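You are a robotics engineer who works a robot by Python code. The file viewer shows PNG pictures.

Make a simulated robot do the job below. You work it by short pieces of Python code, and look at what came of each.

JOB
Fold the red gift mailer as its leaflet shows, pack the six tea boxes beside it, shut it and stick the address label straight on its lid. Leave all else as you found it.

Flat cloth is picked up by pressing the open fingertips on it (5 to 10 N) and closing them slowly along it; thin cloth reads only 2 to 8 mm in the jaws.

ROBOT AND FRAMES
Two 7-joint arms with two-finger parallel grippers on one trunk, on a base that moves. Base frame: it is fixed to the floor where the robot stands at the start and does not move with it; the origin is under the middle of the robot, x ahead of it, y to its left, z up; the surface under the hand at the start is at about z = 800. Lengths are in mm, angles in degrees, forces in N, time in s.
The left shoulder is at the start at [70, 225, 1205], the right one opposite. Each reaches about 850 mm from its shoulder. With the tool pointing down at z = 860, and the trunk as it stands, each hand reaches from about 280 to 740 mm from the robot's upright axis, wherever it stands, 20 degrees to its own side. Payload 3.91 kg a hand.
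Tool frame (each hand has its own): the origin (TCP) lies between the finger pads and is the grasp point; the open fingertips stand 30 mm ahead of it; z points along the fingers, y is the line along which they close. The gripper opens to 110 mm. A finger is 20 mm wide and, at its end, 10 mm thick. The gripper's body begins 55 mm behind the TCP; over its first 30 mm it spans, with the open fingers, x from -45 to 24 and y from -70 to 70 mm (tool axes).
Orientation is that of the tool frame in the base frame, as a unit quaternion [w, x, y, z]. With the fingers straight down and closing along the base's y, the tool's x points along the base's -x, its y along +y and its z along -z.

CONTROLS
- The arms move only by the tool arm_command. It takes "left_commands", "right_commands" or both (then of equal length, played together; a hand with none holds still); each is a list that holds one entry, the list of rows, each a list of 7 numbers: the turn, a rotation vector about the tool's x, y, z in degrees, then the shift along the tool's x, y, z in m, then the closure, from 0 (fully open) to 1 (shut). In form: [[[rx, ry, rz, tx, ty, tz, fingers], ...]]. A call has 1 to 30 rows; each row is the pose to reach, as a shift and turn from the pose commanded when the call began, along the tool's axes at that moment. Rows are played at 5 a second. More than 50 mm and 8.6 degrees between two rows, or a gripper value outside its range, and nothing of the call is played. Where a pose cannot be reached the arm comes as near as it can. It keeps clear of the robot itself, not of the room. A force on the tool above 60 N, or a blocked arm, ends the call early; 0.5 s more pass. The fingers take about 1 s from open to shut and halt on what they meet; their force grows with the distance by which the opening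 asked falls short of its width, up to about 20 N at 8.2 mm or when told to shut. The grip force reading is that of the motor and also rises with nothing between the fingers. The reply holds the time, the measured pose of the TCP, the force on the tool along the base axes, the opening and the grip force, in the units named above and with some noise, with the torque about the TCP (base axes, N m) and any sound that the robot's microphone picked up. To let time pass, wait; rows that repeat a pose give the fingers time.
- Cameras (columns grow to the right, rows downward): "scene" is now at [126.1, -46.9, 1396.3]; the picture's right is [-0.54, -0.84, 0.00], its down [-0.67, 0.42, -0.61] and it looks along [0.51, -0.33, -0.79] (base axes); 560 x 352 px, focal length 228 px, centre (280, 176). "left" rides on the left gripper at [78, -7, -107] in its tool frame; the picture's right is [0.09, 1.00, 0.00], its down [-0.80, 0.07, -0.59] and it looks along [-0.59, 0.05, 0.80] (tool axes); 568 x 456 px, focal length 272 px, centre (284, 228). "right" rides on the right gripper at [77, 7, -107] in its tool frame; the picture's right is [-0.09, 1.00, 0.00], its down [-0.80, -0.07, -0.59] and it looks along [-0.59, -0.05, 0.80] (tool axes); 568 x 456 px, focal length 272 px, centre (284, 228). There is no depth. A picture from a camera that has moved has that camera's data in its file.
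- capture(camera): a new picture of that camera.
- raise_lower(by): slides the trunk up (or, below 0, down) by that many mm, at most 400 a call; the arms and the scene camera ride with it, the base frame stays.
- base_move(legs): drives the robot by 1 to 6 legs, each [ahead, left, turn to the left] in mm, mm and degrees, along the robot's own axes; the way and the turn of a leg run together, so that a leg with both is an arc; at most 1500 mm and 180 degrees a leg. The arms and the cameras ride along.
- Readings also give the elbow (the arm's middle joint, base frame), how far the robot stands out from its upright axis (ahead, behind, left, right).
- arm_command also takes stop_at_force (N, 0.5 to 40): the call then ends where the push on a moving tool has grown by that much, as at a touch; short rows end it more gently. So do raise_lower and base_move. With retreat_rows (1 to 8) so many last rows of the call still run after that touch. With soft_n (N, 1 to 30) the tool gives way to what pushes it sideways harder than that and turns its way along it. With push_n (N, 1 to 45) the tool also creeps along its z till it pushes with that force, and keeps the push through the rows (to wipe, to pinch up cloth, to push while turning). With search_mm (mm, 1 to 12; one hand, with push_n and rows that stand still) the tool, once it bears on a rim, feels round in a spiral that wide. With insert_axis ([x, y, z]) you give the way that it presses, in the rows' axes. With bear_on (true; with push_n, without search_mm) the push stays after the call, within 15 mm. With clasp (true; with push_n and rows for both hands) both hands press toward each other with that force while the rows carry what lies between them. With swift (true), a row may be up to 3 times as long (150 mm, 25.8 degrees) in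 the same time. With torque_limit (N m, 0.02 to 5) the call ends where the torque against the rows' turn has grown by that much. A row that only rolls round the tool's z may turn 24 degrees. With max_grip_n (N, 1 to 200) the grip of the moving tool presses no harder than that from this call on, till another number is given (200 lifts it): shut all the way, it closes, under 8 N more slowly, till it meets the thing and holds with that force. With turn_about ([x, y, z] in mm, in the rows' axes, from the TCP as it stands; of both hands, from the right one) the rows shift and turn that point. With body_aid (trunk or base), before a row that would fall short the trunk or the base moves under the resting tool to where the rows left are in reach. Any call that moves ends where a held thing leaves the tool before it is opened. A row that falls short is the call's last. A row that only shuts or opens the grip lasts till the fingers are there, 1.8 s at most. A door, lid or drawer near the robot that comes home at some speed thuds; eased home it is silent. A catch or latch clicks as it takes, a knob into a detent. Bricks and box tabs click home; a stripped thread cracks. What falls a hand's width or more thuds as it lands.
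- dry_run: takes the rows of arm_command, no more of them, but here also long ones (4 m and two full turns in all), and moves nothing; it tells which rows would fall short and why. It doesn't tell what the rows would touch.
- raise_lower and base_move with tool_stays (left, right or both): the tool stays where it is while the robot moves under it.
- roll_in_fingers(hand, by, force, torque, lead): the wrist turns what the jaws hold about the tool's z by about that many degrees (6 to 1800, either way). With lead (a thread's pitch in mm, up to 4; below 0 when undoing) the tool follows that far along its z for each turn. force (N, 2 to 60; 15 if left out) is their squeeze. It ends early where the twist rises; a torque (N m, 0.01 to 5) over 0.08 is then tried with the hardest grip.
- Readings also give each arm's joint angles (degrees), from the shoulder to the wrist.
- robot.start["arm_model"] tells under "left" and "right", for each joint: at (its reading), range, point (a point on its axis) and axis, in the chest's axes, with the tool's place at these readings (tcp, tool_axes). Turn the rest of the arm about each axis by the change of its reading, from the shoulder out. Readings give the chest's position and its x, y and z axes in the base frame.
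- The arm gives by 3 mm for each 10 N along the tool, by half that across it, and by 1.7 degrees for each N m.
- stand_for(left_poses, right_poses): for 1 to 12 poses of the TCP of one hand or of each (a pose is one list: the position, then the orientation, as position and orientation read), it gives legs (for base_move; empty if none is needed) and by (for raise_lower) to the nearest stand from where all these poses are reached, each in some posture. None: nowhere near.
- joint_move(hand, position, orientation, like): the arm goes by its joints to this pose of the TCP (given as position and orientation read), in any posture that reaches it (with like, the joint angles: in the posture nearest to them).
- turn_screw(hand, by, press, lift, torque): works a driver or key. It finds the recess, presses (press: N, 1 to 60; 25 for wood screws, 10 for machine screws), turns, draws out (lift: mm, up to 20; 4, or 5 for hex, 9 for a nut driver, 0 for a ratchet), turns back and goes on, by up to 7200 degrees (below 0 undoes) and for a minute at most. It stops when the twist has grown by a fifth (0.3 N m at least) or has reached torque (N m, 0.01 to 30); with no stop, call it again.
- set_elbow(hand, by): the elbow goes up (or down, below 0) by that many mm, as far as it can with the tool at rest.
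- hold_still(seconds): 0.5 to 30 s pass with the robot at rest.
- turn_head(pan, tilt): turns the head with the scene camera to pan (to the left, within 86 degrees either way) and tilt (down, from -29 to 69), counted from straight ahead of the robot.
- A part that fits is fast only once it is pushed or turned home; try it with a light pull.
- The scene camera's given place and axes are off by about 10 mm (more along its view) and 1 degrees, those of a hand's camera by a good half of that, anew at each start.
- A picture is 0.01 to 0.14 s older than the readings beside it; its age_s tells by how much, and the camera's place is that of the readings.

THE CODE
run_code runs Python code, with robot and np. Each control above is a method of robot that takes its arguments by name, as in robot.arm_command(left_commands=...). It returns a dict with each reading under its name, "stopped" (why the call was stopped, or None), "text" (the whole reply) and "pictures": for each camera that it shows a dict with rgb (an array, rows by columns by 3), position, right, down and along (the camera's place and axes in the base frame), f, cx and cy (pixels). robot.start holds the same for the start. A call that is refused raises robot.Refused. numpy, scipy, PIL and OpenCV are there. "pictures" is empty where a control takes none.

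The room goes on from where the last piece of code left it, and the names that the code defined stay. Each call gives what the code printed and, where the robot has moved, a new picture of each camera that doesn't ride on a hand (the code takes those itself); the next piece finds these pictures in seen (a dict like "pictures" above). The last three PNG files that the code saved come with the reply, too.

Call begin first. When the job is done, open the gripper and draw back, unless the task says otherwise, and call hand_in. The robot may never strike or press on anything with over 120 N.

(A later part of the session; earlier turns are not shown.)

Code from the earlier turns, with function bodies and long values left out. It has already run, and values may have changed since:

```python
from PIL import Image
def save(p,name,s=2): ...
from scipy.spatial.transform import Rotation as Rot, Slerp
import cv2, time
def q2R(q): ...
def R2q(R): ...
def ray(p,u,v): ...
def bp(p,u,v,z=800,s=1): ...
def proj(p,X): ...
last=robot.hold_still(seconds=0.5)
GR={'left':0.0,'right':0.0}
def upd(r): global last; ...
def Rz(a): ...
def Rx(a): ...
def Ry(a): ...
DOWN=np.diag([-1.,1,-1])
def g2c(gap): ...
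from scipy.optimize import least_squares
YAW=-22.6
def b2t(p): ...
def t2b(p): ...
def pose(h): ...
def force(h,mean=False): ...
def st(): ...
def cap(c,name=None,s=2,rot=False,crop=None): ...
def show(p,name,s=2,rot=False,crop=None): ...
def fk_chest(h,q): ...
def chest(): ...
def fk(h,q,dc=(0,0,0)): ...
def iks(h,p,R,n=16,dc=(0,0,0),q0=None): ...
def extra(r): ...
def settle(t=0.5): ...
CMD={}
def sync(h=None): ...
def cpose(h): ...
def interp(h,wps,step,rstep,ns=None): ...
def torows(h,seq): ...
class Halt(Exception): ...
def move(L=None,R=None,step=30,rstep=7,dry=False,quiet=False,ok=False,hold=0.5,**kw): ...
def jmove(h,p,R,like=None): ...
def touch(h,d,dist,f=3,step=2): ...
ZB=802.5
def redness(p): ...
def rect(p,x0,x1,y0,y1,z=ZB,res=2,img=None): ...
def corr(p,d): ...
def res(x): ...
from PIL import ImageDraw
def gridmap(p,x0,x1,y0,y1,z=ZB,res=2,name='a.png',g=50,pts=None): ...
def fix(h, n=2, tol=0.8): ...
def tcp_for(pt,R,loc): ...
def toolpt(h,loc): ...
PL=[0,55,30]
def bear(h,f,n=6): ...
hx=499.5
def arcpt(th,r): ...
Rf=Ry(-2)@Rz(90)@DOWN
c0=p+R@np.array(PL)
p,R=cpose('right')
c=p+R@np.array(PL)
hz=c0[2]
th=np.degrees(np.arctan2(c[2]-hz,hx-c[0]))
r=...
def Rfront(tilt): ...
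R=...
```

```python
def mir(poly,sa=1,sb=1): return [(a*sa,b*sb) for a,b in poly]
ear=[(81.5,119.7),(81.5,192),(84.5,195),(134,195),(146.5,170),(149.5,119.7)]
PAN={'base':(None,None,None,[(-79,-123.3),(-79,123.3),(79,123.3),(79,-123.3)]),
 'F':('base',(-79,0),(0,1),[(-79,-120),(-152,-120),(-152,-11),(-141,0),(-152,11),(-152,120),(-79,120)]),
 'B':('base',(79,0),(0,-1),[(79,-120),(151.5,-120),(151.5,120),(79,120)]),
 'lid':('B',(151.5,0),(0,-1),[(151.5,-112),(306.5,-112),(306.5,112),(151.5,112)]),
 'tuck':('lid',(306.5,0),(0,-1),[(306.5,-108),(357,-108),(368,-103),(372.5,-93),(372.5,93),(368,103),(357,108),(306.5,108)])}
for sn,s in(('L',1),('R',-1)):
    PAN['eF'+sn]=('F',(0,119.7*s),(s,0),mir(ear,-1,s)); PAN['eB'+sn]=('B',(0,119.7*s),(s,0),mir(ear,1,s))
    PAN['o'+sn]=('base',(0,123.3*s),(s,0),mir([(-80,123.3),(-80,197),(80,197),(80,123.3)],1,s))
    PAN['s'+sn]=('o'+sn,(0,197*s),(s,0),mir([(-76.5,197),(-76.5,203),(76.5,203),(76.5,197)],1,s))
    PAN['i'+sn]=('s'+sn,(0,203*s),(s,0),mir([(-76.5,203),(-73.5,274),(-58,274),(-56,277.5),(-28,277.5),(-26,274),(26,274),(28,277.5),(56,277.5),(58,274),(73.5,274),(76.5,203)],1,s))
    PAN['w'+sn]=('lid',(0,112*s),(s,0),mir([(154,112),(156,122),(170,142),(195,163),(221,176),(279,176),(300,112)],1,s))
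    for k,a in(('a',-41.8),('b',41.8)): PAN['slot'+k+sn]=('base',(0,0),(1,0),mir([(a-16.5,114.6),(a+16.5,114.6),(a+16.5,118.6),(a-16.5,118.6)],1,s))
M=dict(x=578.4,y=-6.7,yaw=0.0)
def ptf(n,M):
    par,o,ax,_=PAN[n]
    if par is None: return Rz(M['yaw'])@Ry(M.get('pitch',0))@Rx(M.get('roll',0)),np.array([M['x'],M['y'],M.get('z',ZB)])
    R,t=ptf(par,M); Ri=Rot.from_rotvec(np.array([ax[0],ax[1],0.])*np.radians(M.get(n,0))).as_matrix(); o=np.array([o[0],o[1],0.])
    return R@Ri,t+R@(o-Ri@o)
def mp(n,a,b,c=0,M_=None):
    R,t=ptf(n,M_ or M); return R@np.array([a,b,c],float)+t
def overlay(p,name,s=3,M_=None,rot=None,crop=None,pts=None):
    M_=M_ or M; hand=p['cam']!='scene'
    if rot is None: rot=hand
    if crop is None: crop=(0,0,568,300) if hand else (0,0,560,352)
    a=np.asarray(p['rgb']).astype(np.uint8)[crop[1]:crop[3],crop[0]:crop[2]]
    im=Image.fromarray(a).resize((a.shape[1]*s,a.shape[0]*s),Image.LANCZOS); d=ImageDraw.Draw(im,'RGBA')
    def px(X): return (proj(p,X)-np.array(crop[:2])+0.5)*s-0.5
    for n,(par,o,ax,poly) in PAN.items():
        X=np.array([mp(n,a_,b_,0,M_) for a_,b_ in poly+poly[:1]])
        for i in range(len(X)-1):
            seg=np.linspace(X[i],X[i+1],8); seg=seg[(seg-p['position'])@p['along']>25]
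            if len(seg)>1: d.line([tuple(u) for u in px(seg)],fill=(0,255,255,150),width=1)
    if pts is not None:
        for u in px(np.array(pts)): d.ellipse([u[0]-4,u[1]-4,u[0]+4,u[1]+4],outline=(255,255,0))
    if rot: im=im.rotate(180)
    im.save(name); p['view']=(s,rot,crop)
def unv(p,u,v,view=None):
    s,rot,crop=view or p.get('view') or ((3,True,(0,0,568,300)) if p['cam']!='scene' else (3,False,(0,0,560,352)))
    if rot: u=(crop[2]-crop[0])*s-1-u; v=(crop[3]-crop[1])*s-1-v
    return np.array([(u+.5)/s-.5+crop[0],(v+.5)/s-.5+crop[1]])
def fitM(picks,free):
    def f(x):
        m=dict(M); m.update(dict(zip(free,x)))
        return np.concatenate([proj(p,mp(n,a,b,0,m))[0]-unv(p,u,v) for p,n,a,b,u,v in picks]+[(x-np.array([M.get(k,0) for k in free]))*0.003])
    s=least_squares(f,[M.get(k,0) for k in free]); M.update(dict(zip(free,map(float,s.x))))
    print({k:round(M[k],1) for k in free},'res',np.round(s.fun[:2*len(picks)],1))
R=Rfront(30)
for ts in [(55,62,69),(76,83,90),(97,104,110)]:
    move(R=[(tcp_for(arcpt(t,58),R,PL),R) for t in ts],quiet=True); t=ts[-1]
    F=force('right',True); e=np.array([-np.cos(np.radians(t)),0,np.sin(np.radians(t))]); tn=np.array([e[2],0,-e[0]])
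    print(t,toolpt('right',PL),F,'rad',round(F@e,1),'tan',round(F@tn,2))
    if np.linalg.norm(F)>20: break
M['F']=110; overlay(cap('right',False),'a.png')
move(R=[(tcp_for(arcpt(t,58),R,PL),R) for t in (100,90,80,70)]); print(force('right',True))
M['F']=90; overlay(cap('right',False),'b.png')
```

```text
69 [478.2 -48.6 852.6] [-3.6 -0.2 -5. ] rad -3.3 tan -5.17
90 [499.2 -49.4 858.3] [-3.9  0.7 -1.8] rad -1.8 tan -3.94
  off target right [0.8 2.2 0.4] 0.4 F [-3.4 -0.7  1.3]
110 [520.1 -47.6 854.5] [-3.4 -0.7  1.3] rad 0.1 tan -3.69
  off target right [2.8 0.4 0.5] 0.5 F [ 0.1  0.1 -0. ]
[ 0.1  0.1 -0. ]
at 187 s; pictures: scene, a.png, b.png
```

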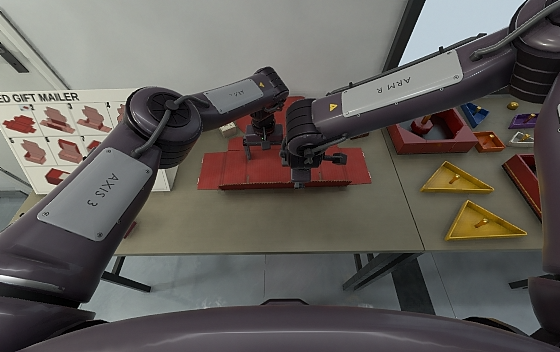

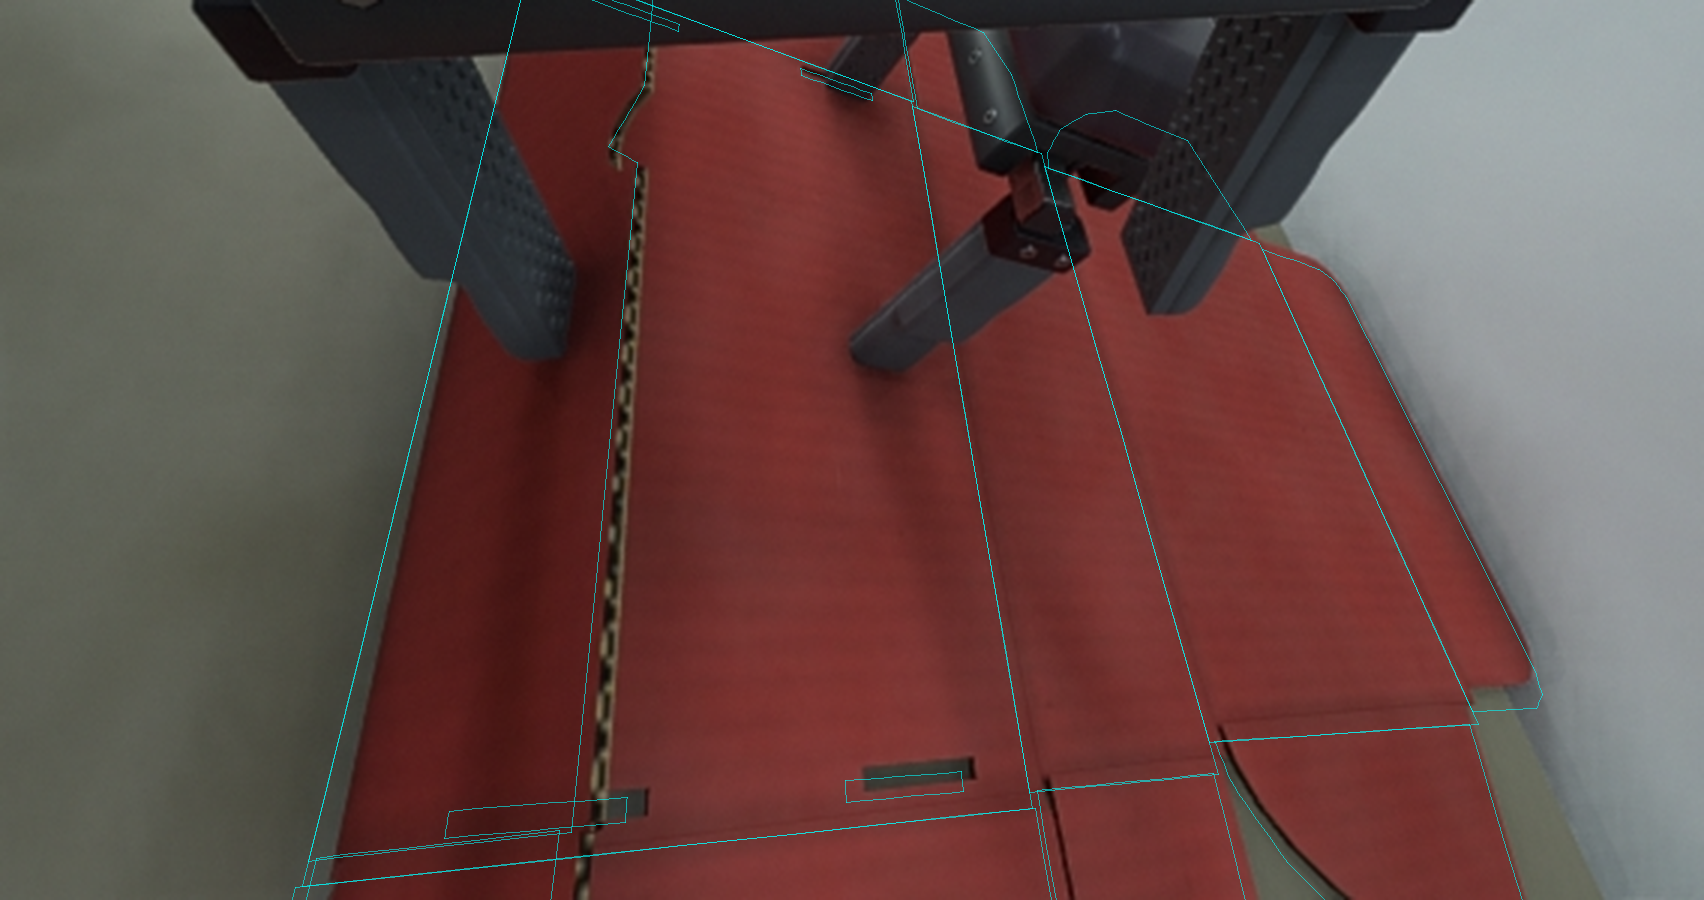

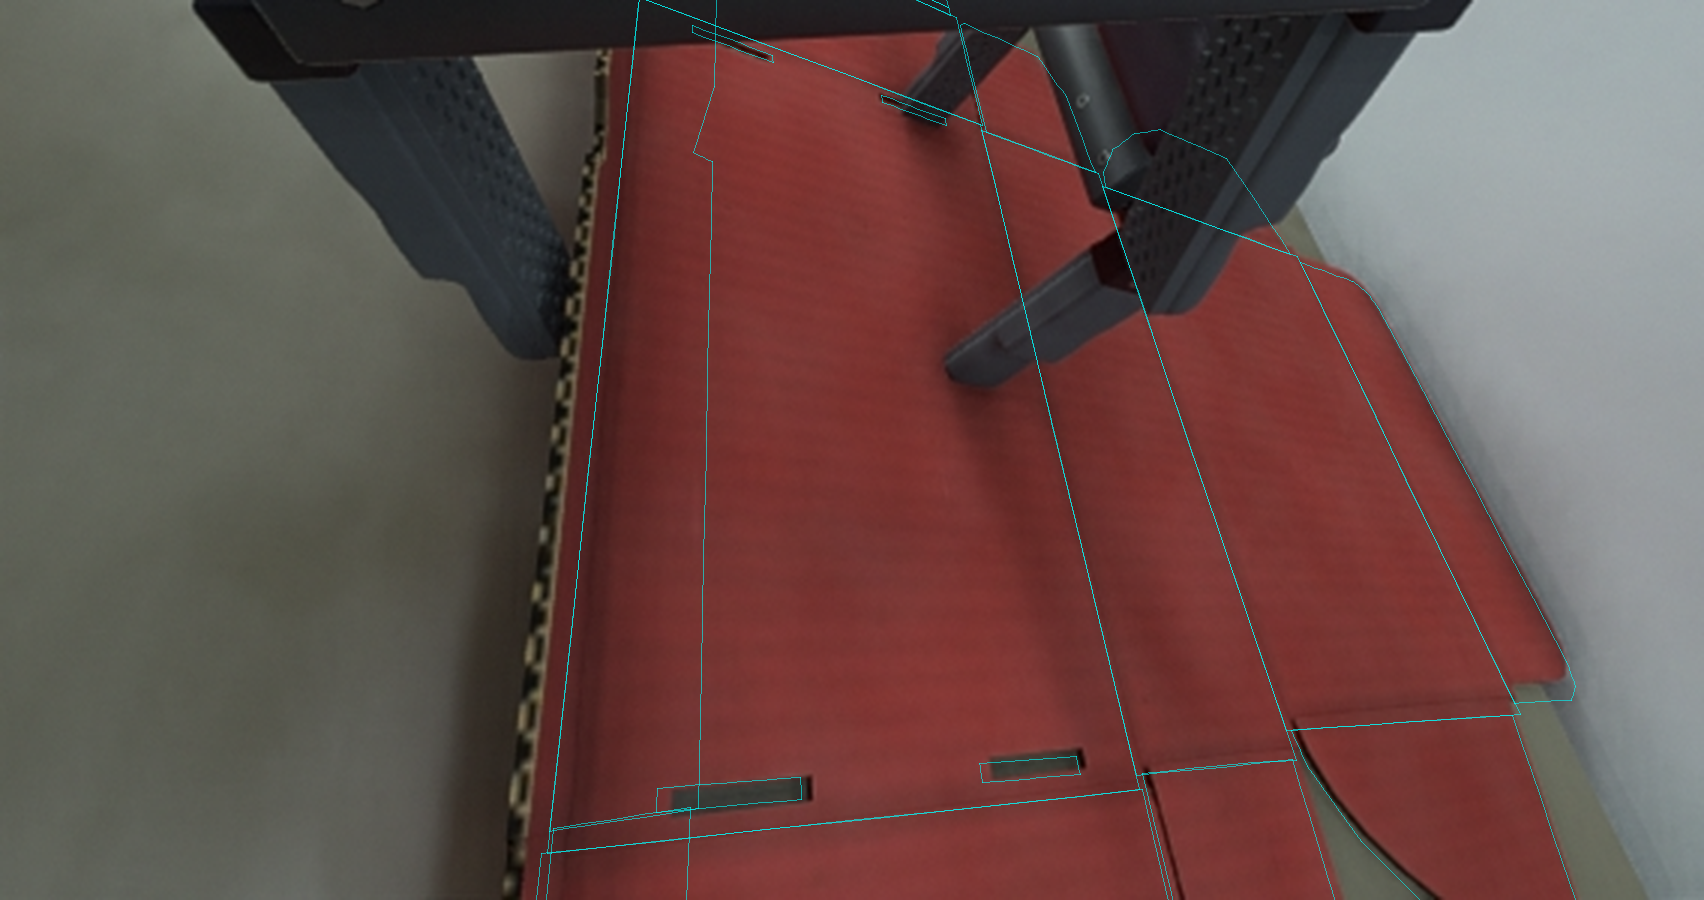

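```python
M.update(x=580.4,y=-6,yaw=0.7); hx=502
R=Rfront(30)
move(R=[(tcp_for(arcpt(t,58),R,PL),R) for t in (80,90,100,110,118,125,132)],hold=1.0); print(toolpt('right',PL),force('right',True))
M['F']=132; overlay(cap('right',False),'a.png')
move(R=[(tcp_for(arcpt(t,58),R,PL),R) for t in (122,112,100,90,80,70,60)]); print(force('right',True))
M['F']=90; overlay(cap('right',False),'b.png')
```

```text
off target right [-1.   1.7  2.3] 0.4 F [-5.   1.7  1.9]
[539.6 -47.9 845.1] [-5.   1.7  1.9]
[ 0.3 -0.1  0.2]
at 192 s; pictures: scene, a.png, b.png
```

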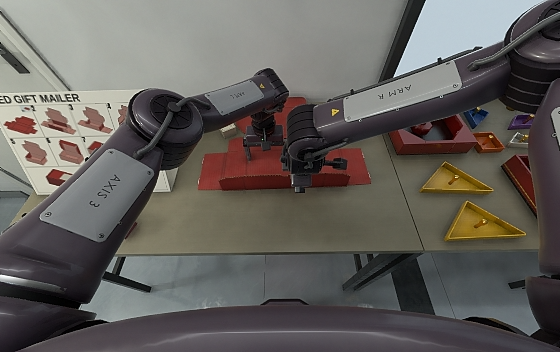

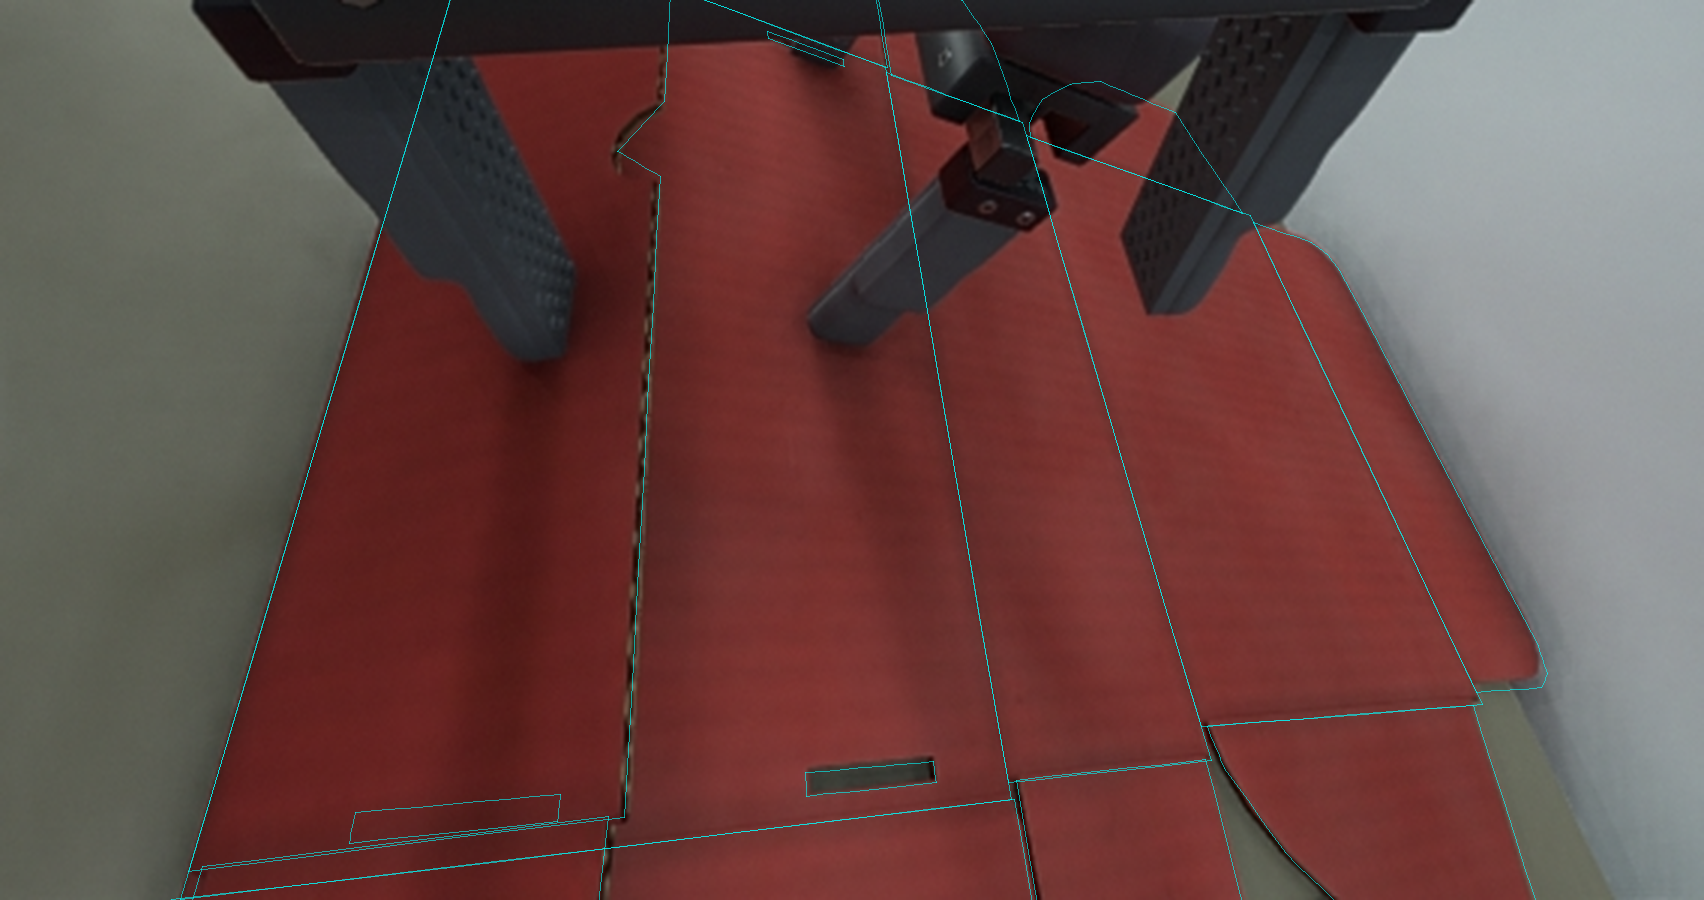

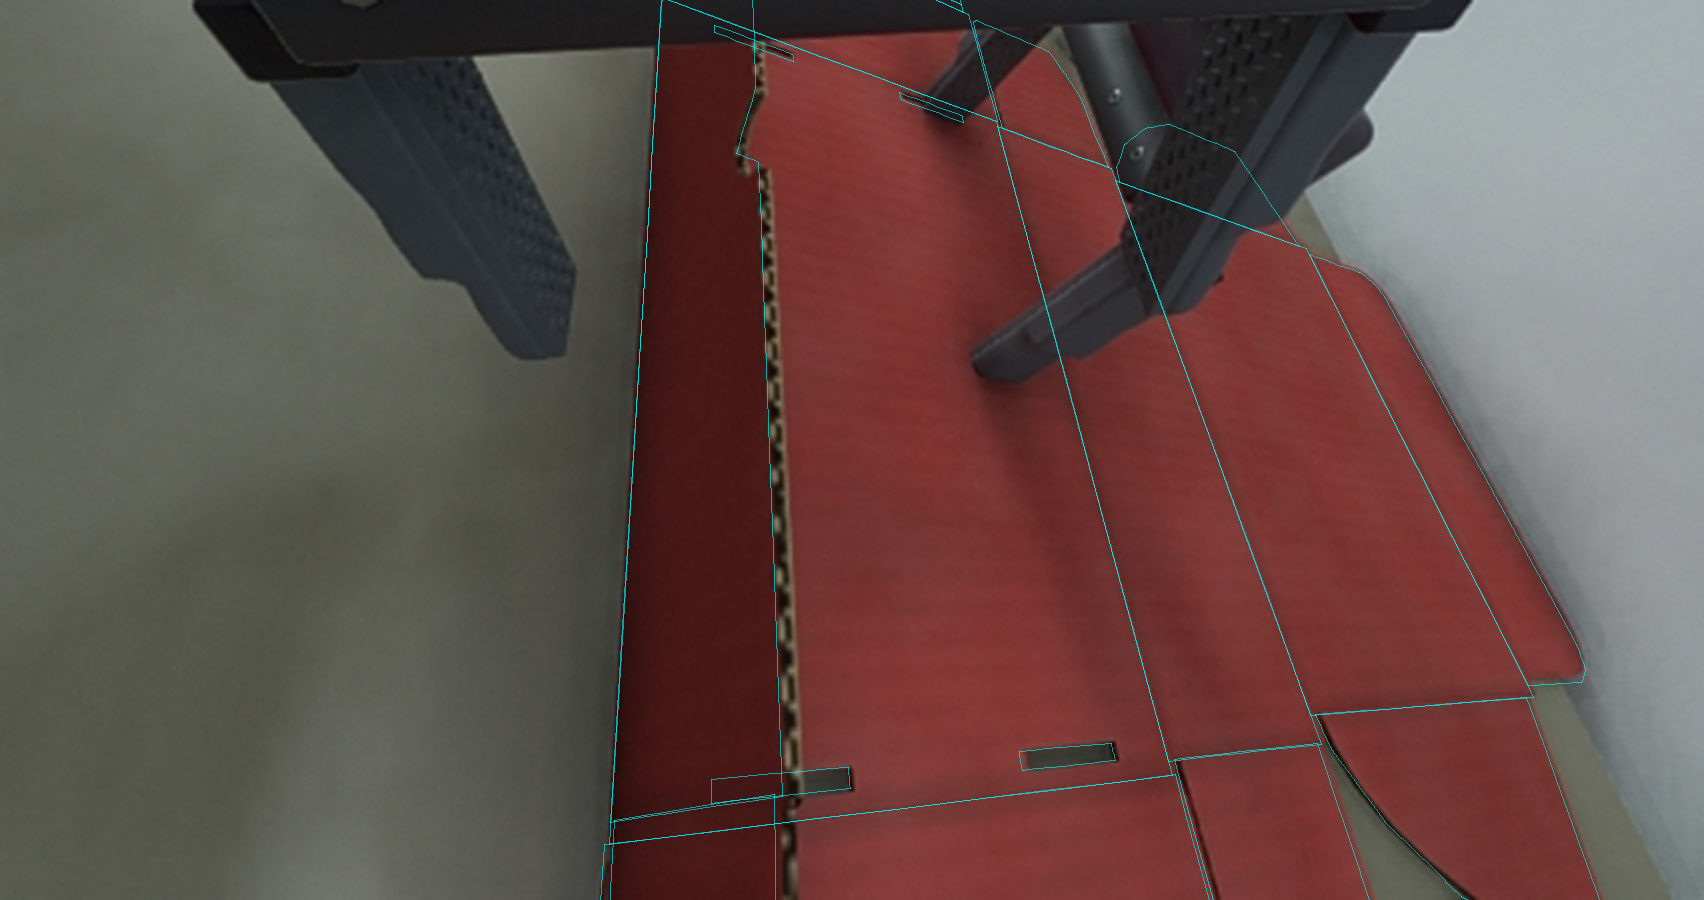

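```python
M['F']=91.5
p,R=cpose('left'); sync('left'); move(L=[(p+[0,0,60],DOWN),([480,200,980],DOWN)])
Y90=Rz(90)@DOWN
g=mp('F',-130,-32,-1.2); print(g)
move(R=[(tcp_for(arcpt(60,58),Rfront(30),PL)+[0,0,10],Rfront(15),0.2),([g[0],g[1],870],Rz(M['yaw'])@Y90,0.6)]); fix('right')
move(R=[(None,None,1.0)]*2); st()
p,R=cpose('right')
move(R=[(p+[0,-34,0],R),(p+[-140,-34,0],Y90)],step=12); st()
M.update(x=440.4,y=-40,yaw=0)
overlay(cap('scene',False),'a.png'); overlay(cap('left',False),'b.png')
```

```text
off target left [ -3.    1.3 -14.7] 0.7 F [-0.  -0.2  0.3]
[501.9 -39.  853.5]
  off target right [ 1.9  1.9 -0.3] 0.7 F [-0.3 -0.1 -0.2]
  left [478.  202.3 964.1] z [  -1.   -1. -100.] F [ 0.3  0.1 -0.2] gap 110.0 gf 0.1 q [ 114.   43. -118.  105.  -74.   14.  150.]
  right [502.5 -38.6 870.9] z [   0.   -0. -100.] F [-0.   0.3  0.9] gap 2.6 gf 20.2 q [ 101.   10. -120.   85.  -62.   13.   74.]
  off target right [-1.4 -1.4  1.6] 0.4 F [0.2 0.3 0.1]
  left [478.  202.  964.2] z [  -1.   -1. -100.] F [ 0.3  0.  -0.2] gap 110.0 gf 0.0 q [ 115.   42. -119.  105.  -74.   15.  150.]
  right [360.6 -74.3 871.6] z [   0.   -0. -100.] F [0.2 0.3 0.1] gap 2.6 gf 19.8 q [ 104.   23. -120.  119.  -62.   -0.   92.]
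at 207 s; pictures: scene, a.png, b.png
```

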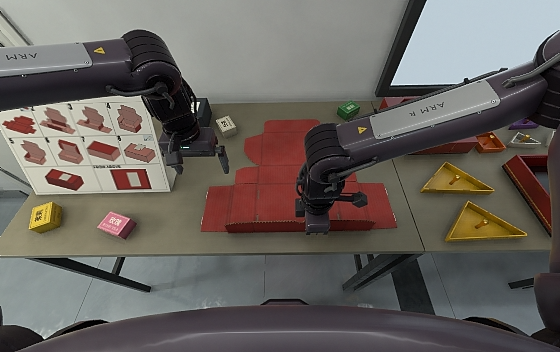

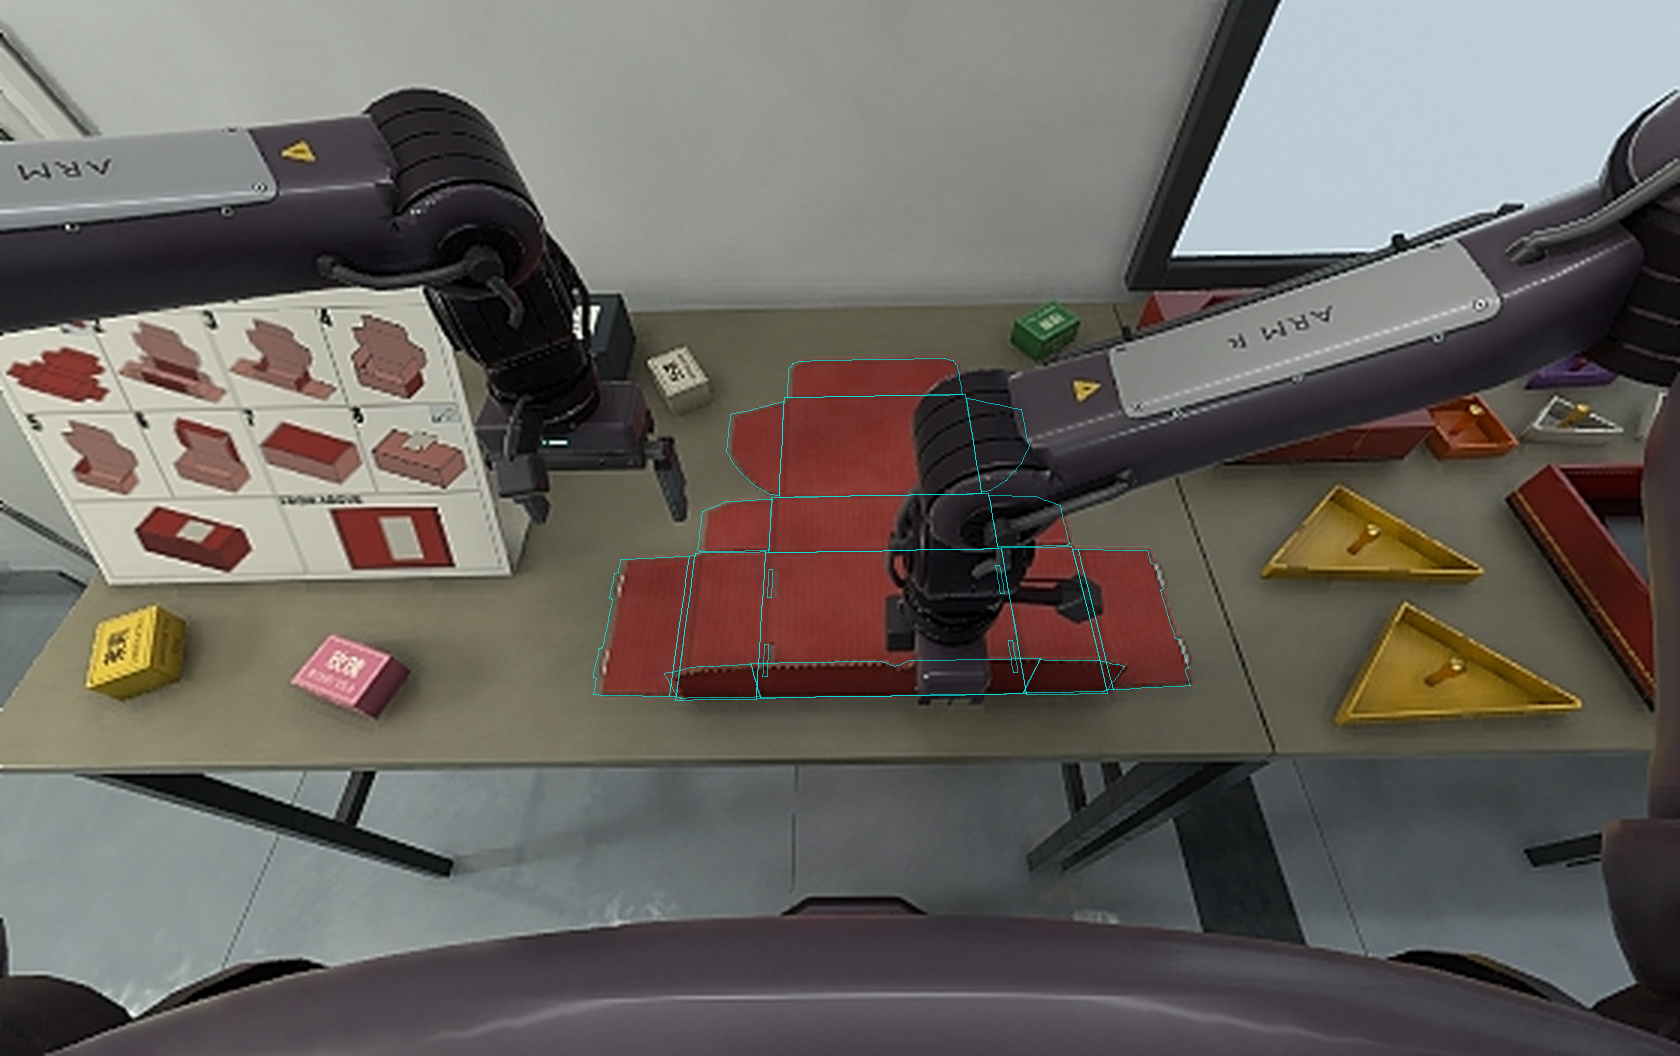

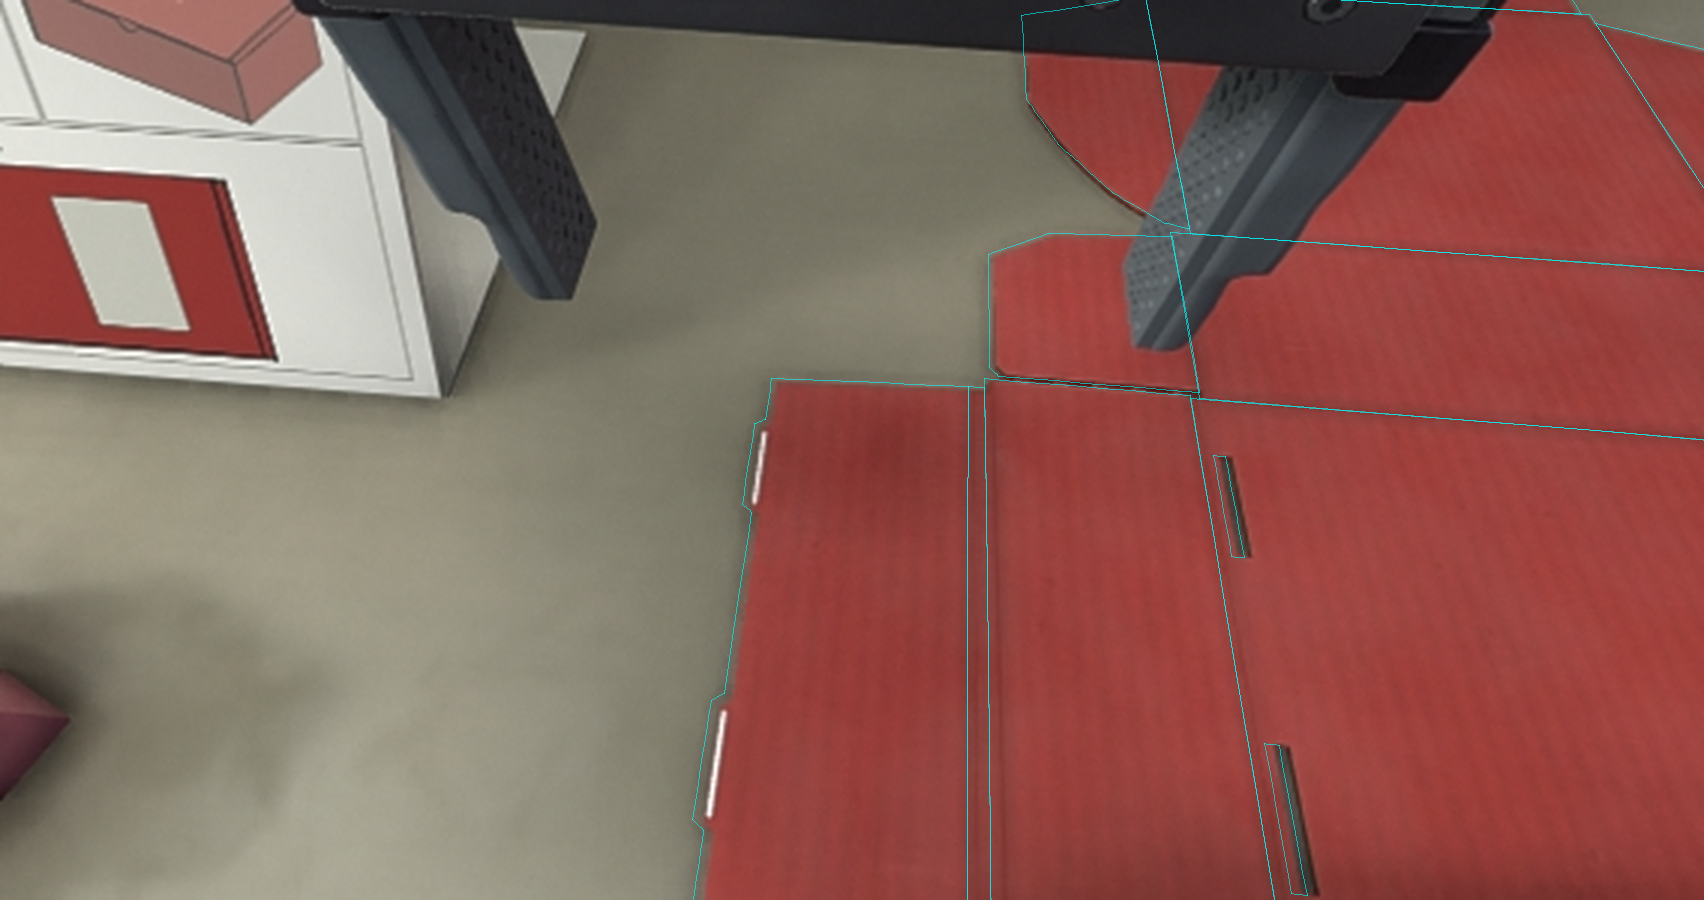

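```python
M.update(x=440.2,y=-42,yaw=0)
sync('left')
p,R=cpose('right'); move(R=[(p,R,0.7),(p,R,0.7),(p+[0,0,70],R,0.7),([450,-130,960],DOWN,0.3)])
move(L=[([440,130,1020],Rz(-90)@Ry(-70)@DOWN)])
def toolview(p,h,plane,name):
    t,R=pose(h); us=np.arange(-140,140,0.4); vs=np.arange(-290,50,0.4); U,V=np.meshgrid(us,vs)
    loc=np.stack([U,0*U,V],-1) if plane=='xz' else np.stack([0*U,U,V],-1)
    uv=proj(p,t+loc.reshape(-1,3)@R.T).reshape(U.shape+(2,)).astype(np.float32)
    a=cv2.remap(np.asarray(p['rgb']).astype(np.uint8),uv[...,0],uv[...,1],cv2.INTER_CUBIC); a=(255*(a/255.)**0.6).astype(np.uint8)
    im=Image.fromarray(a); d=ImageDraw.Draw(im,'RGBA')
    for u in range(-140,141,20): d.line([((u+140)*2.5,0),((u+140)*2.5,im.height)],fill=(255,255,0,60)); d.text(((u+140)*2.5,0),str(u),fill=(255,255,0))
    for v in range(-280,51,20): d.line([(0,(v+290)*2.5),(im.width,(v+290)*2.5)],fill=(255,255,0,60)); d.text((0,(v+290)*2.5),str(v),fill=(255,255,0))
    im.save(name)
move(L=[([440,130,1110],Rz(-90)@Ry(-70)@DOWN)])
toolview(cap('left',False),'right','xz','a.png')
move(R=[([450,-130,960],Y90,0.3)])
toolview(cap('left',False),'right','yz','b.png'); st()
```

```text
off target right [-1.9 -1.6 -0.1] 0.6 F [0.3 0.3 0. ]
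  off target left [ 1.3 -1.3  1.6] 0.6 F [0.1 0.2 0.5]
  off target right [ 0.9 -1.5  1.2] 0.3 F [-0.4 -0.1 -0.3]
  left [ 439.1  130.7 1110.2] z [ -0. -94. -34.] F [ 0.2 -0.1 -0.2] gap 110.0 gf 0.0 q [ 109.   78. -112.  118.  -24.   48.   69.]
  right [ 450.9 -131.5  961.2] z [  -0.   -0. -100.] F [-0.4 -0.1 -0.3] gap 76.4 gf 0.0 q [ 120.   29. -124.  110.  -64.   18.   76.]
at 221 s; pictures: scene, a.png, b.png
```

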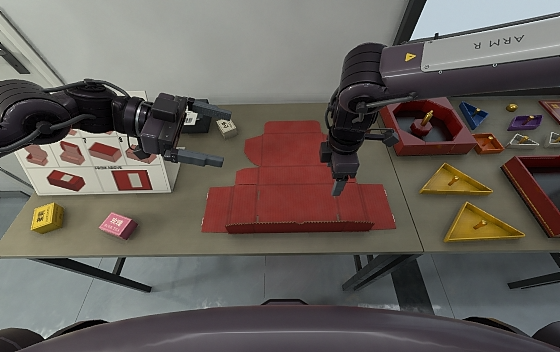

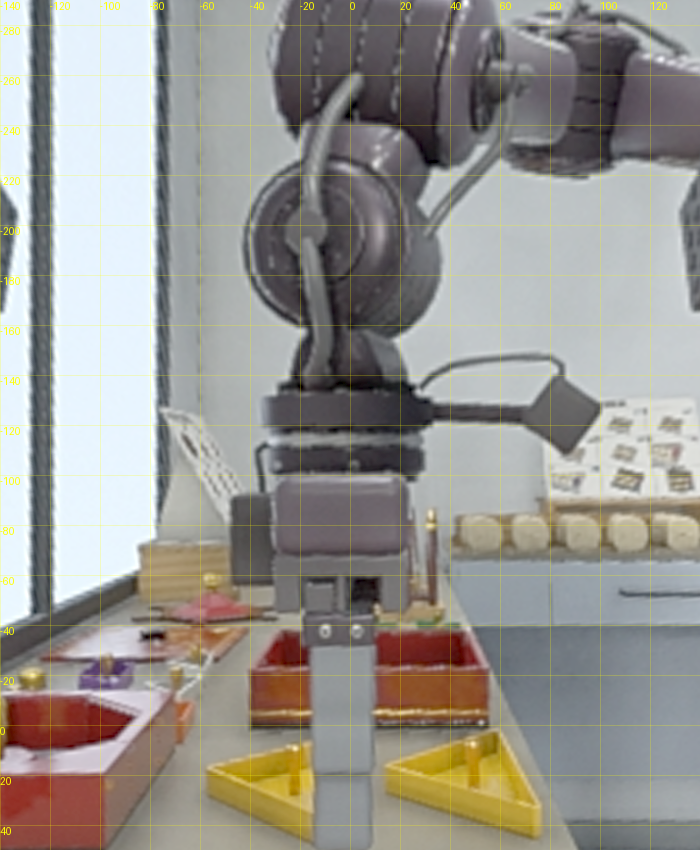

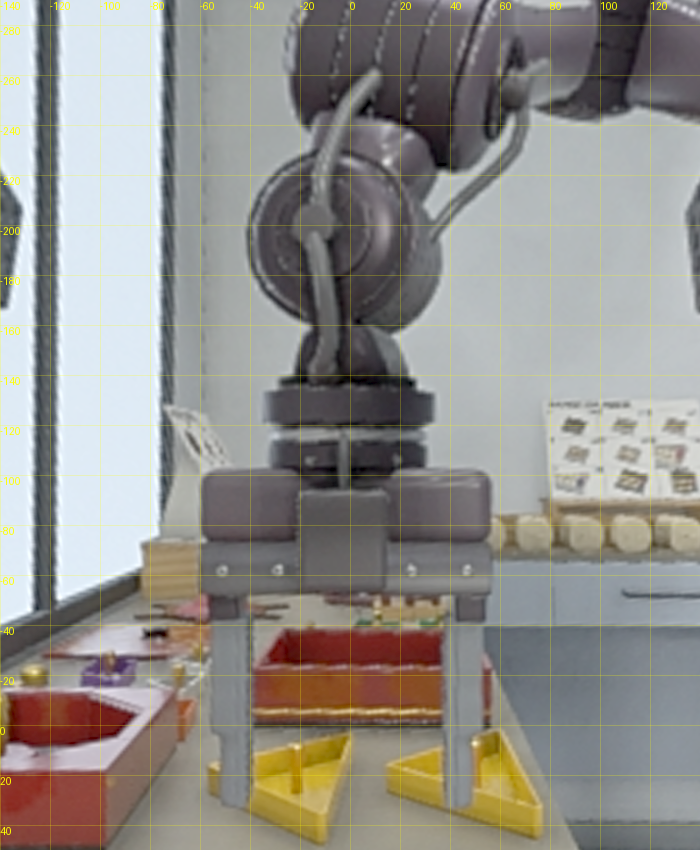

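```python
def boxpts(x0,x1,y0,y1,z0,z1,d=6):
    xs,ys,zs=[np.linspace(a,b,max(2,int(abs(b-a)/d)+2)) for a,b in((x0,x1),(y0,y1),(z0,z1))]
    G=np.stack(np.meshgrid(xs,ys,zs,indexing='ij'),-1); m=np.ones(G.shape[:3],bool); m[1:-1,1:-1,1:-1]=False; return G[m]
def cylpts(r,z0,z1,d=8):
    a=np.linspace(0,2*np.pi,int(2*np.pi*r/d),endpoint=False); zs=np.linspace(z0,z1,int(abs(z1-z0)/d)+2)
    return np.array([[r*np.cos(t),r*np.sin(t),z] for t in a for z in zs])
def handparts(h,gap):
    g=gap/2; cy=-7 if h=='left' else 7; H={}
    for nm,s in(('f+',1),('f-',-1)):
        H[nm]=np.vstack([boxpts(-10,10,s*g,s*(g+10),4,30,3),boxpts(-10,10,s*g,s*(g+13),-43,4,4),boxpts(-11,11,s*g,s*(g+15),-55,-43,4)])
    H['body']=np.vstack([boxpts(-24,24,-56,56,-103,-55),boxpts(-45,-24,-17,17,-93,-55)])
    H['wrist']=np.vstack([cylpts(33,-137,-103),cylpts(48,-230,-155),cylpts(52,-290,-230)])
    H['cam']=np.vstack([boxpts(68,100,cy-22,cy+22,-142,-104),boxpts(30,70,cy-8,cy+8,-146,-118)])
    return H
from matplotlib.path import Path as MPath
def pandist(n,X,M_):
    R,t=ptf(n,M_); L=(X-t)@R; poly=np.array(PAN[n][3],float)
    ins=MPath(poly).contains_points(L[:,:2]); A=poly; B=np.roll(poly,-1,0); AB=B-A
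    tt=np.clip(((L[:,None,:2]-A)*AB).sum(-1)/(AB*AB).sum(-1),0,1); d2=np.linalg.norm(L[:,None,:2]-A-tt[...,None]*AB,axis=-1).min(1); d2[ins]=0
    return np.hypot(d2,np.clip(np.abs(L[:,2]+1.3)-1.3,0,None))
OBS={'brown':((735,-278,820),(40,50,20)),'green':((852,-270,820),(48,48,20)),'white':((765,203,820),(42,42,20)),'disp':((825,335,835),(70,62,35)),
     'tray':((760,-530,835),(140,140,35)),'yel':((420,-500,815),(110,95,20)),'pink':((390,460,820),(40,48,20)),'wall':((1060,0,1000),(100,2000,600))}
def clear(h,p,R,gap,M_=None,lim=15,skip=(),other=None):
    M_=M_ or M; out={}
    for nm,pts in handparts(h,gap).items():
        X=p+pts@R.T
        for n in PAN:
            if n.startswith('slot') or n in skip: continue
            d=pandist(n,X,M_).min()
            if d<lim: out[nm+':'+n]=round(float(d),1)
        m=X[:,0]>300
        if m.any() and X[m,2].min()-800<lim: out[nm+':table']=round(float(X[m,2].min()-800),1)
        for k,(c,hs) in OBS.items():
            d=np.linalg.norm(np.clip(np.abs(X-c)-hs,0,None),axis=1).min()
            if d<lim: out[nm+':'+k]=round(float(d),1)
        # leaflet wedge
        d=np.maximum.reduce([343-X[:,1],X[:,1]-780,(497-X[:,0])*0.9+(X[:,2]-800)*0.44,X[:,2]-1068,X[:,0]-700]).min()
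        if d<lim+15: out[nm+':leaflet']=round(float(d),1)
        if other is not None:
            from scipy.spatial import cKDTree
            Y=other[1]+np.vstack(list(handparts(other[0],other[3]).values()))@other[2].T
            d=cKDTree(Y).query(X)[0].min()
            if d<lim+15: out[nm+':other']=round(float(d),1)
    return out
def drive(a=0,l=0,t=0,**kw):
    r=upd(robot.base_move(legs=[[a,l,t]],**kw)); print(extra(r),r['stopped']); settle(); sync(); x=last['robot x, y, heading']; print('robot',b2t([x[0],x[1],0]),x[2]-YAW)
def lift(by,**kw):
    r=upd(robot.raise_lower(by=by,**kw)); print(extra(r),r['stopped']); settle(); sync(); print('chest',chest()[0])
move(L=[([440,130,1000],Rz(-90)@DOWN)],R=[([450,-200,960],DOWN,0.0)])
drive(100); st()
YL=Rz(-90)@DOWN
PR=[0,-55,30]
e=mp('wR',245,-176); print(e)
move(L=[([655,10,880],YL,0.3),([655,10,833],YL,0.3)],R=[(tcp_for(e+[0,-8,50],Rx(2)@DOWN,PR),Rx(2)@DOWN),(tcp_for(e+[0,-8,0],Rx(2)@DOWN,PR),Rx(2)@DOWN)],dry=True)
print(clear('right',tcp_for(e+[0,-8,-2],Rx(2)@DOWN,PR),Rx(2)@DOWN,110,other=('left',np.array([655,10,833]),YL,77)))
```

```text
Traceback (most recent call last):
  File "code34", line 16, in <module>
    from matplotlib.path import Path as MPath
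ModuleNotFoundError: No module named 'matplotlib'
at 221 s; pictures: none, as the robot has not moved
```

```python
def inpoly(poly,Q):
    A=poly;B=np.roll(poly,-1,0); x=Q[:,0:1]; y=Q[:,1:2]
    c=((A[:,1]>y)!=(B[:,1]>y))&(x<(B[:,0]-A[:,0])*(y-A[:,1])/(B[:,1]-A[:,1]+1e-12)+A[:,0])
    return c.sum(1)%2==1
from scipy.spatial import cKDTree
def pandist(n,X,M_):
    R,t=ptf(n,M_); L=(X-t)@R; poly=np.array(PAN[n][3],float)
    ins=inpoly(poly,L[:,:2]); A=poly; B=np.roll(poly,-1,0); AB=B-A
    tt=np.clip(((L[:,None,:2]-A)*AB).sum(-1)/(AB*AB).sum(-1),0,1); d2=np.linalg.norm(L[:,None,:2]-A-tt[...,None]*AB,axis=-1).min(1); d2[ins]=0
    return np.hypot(d2,np.clip(np.abs(L[:,2]+1.3)-1.3,0,None))
OBS={'brown':((735,-278,820),(40,50,20)),'green':((852,-270,820),(48,48,20)),'white':((765,203,820),(42,42,20)),'disp':((825,335,835),(70,62,35)),
     'tray':((760,-530,835),(140,140,35)),'yel':((420,-500,815),(110,95,20)),'pink':((390,460,820),(40,48,20)),'wall':((1060,0,1000),(100,2000,600))}
def clear(h,p,R,gap,M_=None,lim=15,skip=(),other=None):
    M_=M_ or M; out={}
    if other is not None: tree=cKDTree(other[1]+np.vstack(list(handparts(other[0],other[3]).values()))@other[2].T)
    for nm,pts in handparts(h,gap).items():
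        X=p+pts@R.T
        for n in PAN:
            if n.startswith('slot') or n in skip: continue
            d=pandist(n,X,M_).min()
            if d<lim: out[nm+':'+n]=round(float(d),1)
        m=X[:,0]>300
        if m.any() and X[m,2].min()-800<lim: out[nm+':table']=round(float(X[m,2].min()-800),1)
        for k,(c,hs) in OBS.items():
            d=np.linalg.norm(np.clip(np.abs(X-c)-hs,0,None),axis=1).min()
            if d<lim: out[nm+':'+k]=round(float(d),1)
        d=np.maximum.reduce([343-X[:,1],X[:,1]-780,(497-X[:,0])*0.9+(X[:,2]-800)*0.44,X[:,2]-1068,X[:,0]-700]).min()
        if d<lim+15: out[nm+':leaflet']=round(float(d),1)
        if other is not None:
            d=tree.query(X)[0].min()
            if d<lim+15: out[nm+':other']=round(float(d),1)
    return out
def drive(a=0,l=0,t=0,**kw):
    r=upd(robot.base_move(legs=[[a,l,t]],**kw)); print(extra(r),r['stopped']); settle(); sync(); x=last['robot x, y, heading']; print('robot',b2t([x[0],x[1],0]),x[2]-YAW)
def lift(by,**kw):
    r=upd(robot.raise_lower(by=by,**kw)); print(extra(r),r['stopped']); settle(); sync(); print('chest',chest()[0])
YL=Rz(-90)@DOWN
move(L=[([440,130,1000],YL)],R=[([450,-200,960],DOWN,0.0)])
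drive(100); st()
PR=[0,-55,30]
e=mp('wR',245,-176); print(e)
move(L=[([655,10,880],YL,0.3),([655,10,833],YL,0.3)],R=[(tcp_for(e+[0,-8,50],Rx(2)@DOWN,PR),Rx(2)@DOWN),(tcp_for(e+[0,-8,0],Rx(2)@DOWN,PR),Rx(2)@DOWN)],dry=True)
print(clear('right',tcp_for(e+[0,-8,-2],Rx(2)@DOWN,PR),Rx(2)@DOWN,110,other=('left',np.array([655,10,833]),YL,77)))
```

```text
off target left [ 2.3 -1.1  1.2] 0.4 F [-0.   0.1  0. ]
 None
robot [99.  -4.1  0. ] -0.29999999999999716
  left [ 540.6  129.3 1002. ] z [   0.    0. -100.] F [-0.1 -0.2 -0.3] gap 110.0 gf 0.0 q [ 122.   33. -119.  113.  -70.   20.   76.]
  right [ 549.  -199.2  961.8] z [   0.   -0. -100.] F [-0.3 -0.1 -0.1] gap 107.6 gf 0.0 q [ 115.   44. -119.  112.  -74.   12.  154.]
[ 685.2 -218.   802.5]
dry: every row is in reach
{'f+:lid': 1.8, 'f+:table': 4.3, 'f-:wR': 8.0, 'f-:table': 0.2, 'f-:brown': 0.0}
at 228 s; pictures: scene
```

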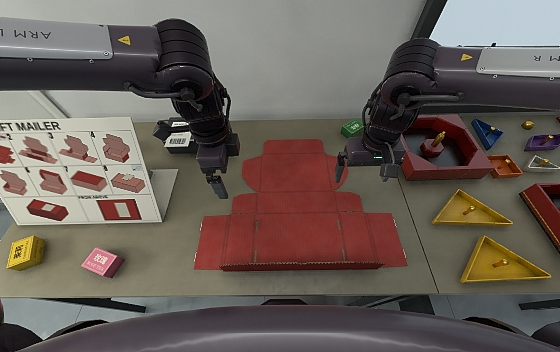

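```python
OBS['brown']=((733,-280,820),(31,40,20))
def press_at(h,p,R,g,f,zsafe=40):
    key=h[0].upper(); p=np.array(p,float)
    move(**{key:[(p+[0,0,zsafe],R,g),(p+[0,0,7],R,g)]},quiet=True); fix(h,1,1.5)
    touch(h,[0,0,-1],14); bear(h,f,8)
def unpress(h,up=40):
    p,R=pose(h); CMD[h]=(p,R)
    r=upd(robot.arm_command(**{h+'_commands':[[[0,0,0,0,0,-k*0.008,GR[h]] for k in (1,2,3)]]})); settle(); sync(h)
    print('unpress',pose(h)[0],force(h,True)); p2,R2=cpose(h)
    move(**{h[0].upper():[(p+[0,0,up],R)]},quiet=True)
def edge_engage(h,e,out,R,PP,fl=9):
    key=h[0].upper(); out=np.array(out,float)
    s=np.array([e[0],e[1],800.])+out*8
    move(**{key:[(tcp_for(s+[0,0,45],R,PP),R,0.0),(tcp_for(s+[0,0,9],R,PP),R,0.0)]},quiet=True); fix(h,2,1.0)
    touch(h,[0,0,-1],14,step=1.5); print('pad',toolpt(h,PP))
    p,R=cpose(h); d=(toolpt(h,PP)-e)@out
    move(**{key:[(p,R)]*4+[(p-out*max(d-2,0.5),R)]},step=1.5,push_n=3,quiet=True); print(toolpt(h,PP),force(h,True))
    for i in range(10):
        p,R=cpose(h); move(**{key:[(p-out*1.5,R)]},quiet=True,hold=0); settle(); F=force(h,True); print(toolpt(h,PP),F)
        if F@out>fl: return True
    return False
def arc_lift(h,hinge,out,Rfun,PP,ths,fr=7,verbose=True):
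    # hinge: point on the crease abreast of the pad; keeps a radial push fr
    key=h[0].upper(); out=np.array(out,float); up=np.array([0,0,1.])
    p,R=cpose(h); c=p+R@np.array(PP); hg=np.array(hinge,float); side=np.cross(up,out); hg=hg+side*((c-hg)@side)
    r=np.linalg.norm(c-hg)
    for t in ths:
        e=out*np.cos(np.radians(t))+up*np.sin(np.radians(t)); tn=-out*np.sin(np.radians(t))+up*np.cos(np.radians(t))
        R=Rfun(t); move(**{key:[(tcp_for(hg+e*r,R,PP),R)]},quiet=True,hold=0); settle(); F=force(h,True)
        print(t,round(r,1),toolpt(h,PP),F,'rad',round(F@e,1),'tan',round(F@tn,1))
        if np.linalg.norm(F)<1.0: print('lost'); return False
        r-=np.clip((fr-F@e)*0.25,-0.7,1.0)
    return True
press_at('left',[655,10,832.6],YL,0.3,25)
e=mp('wR',236,-176)
print(edge_engage('right',e,[0,-1,0],Rx(2)@DOWN,PR))
overlay(cap('right',False),'a.png')
```

```text
off target left [ 0.4  1.2 -2.6] 0.4 F [-0.4  0.5  0.2]
  STOP: stopped in row 7 (left hand): the force on the tool changed by as much as was asked; the commanded pose now lies on the row's line, as far along as the tool got
touch [655.4   8.9 833.9] [ 0.2 -0.2  0.2]
[-3.6  1.9 23.6] [655.6   8.8 833.4]
  off target right [ 1.3  1.7 -0.1] 0.1 F [ 0.2  0.2 -0.2]
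  STOP: stopped in row 9 (right hand): the force on the tool changed by as much as was asked; the commanded pose now lies on the row's line, as far along as the tool got
touch [ 676.1 -173.2  832.7] [0.3 0.3 0.1]
pad [ 676.4 -227.2  800.9]
[ 675.2 -221.2  799.7] [ 0.8 -2.2  2.9]
[ 676.1 -221.3  798.9] [-0.3 -2.9  2.6]
[ 676.1 -221.1  798.9] [ 0.  -3.8  2.9]
[ 676.2 -220.8  798.9] [-0.1 -7.2  3.1]
[ 676.1 -219.8  800.6] [-0.4 -8.5  3.8]
[ 675.9 -219.7  800.7] [ -0.5 -10.9   4.6]
True
at 251 s; pictures: scene, a.png
```

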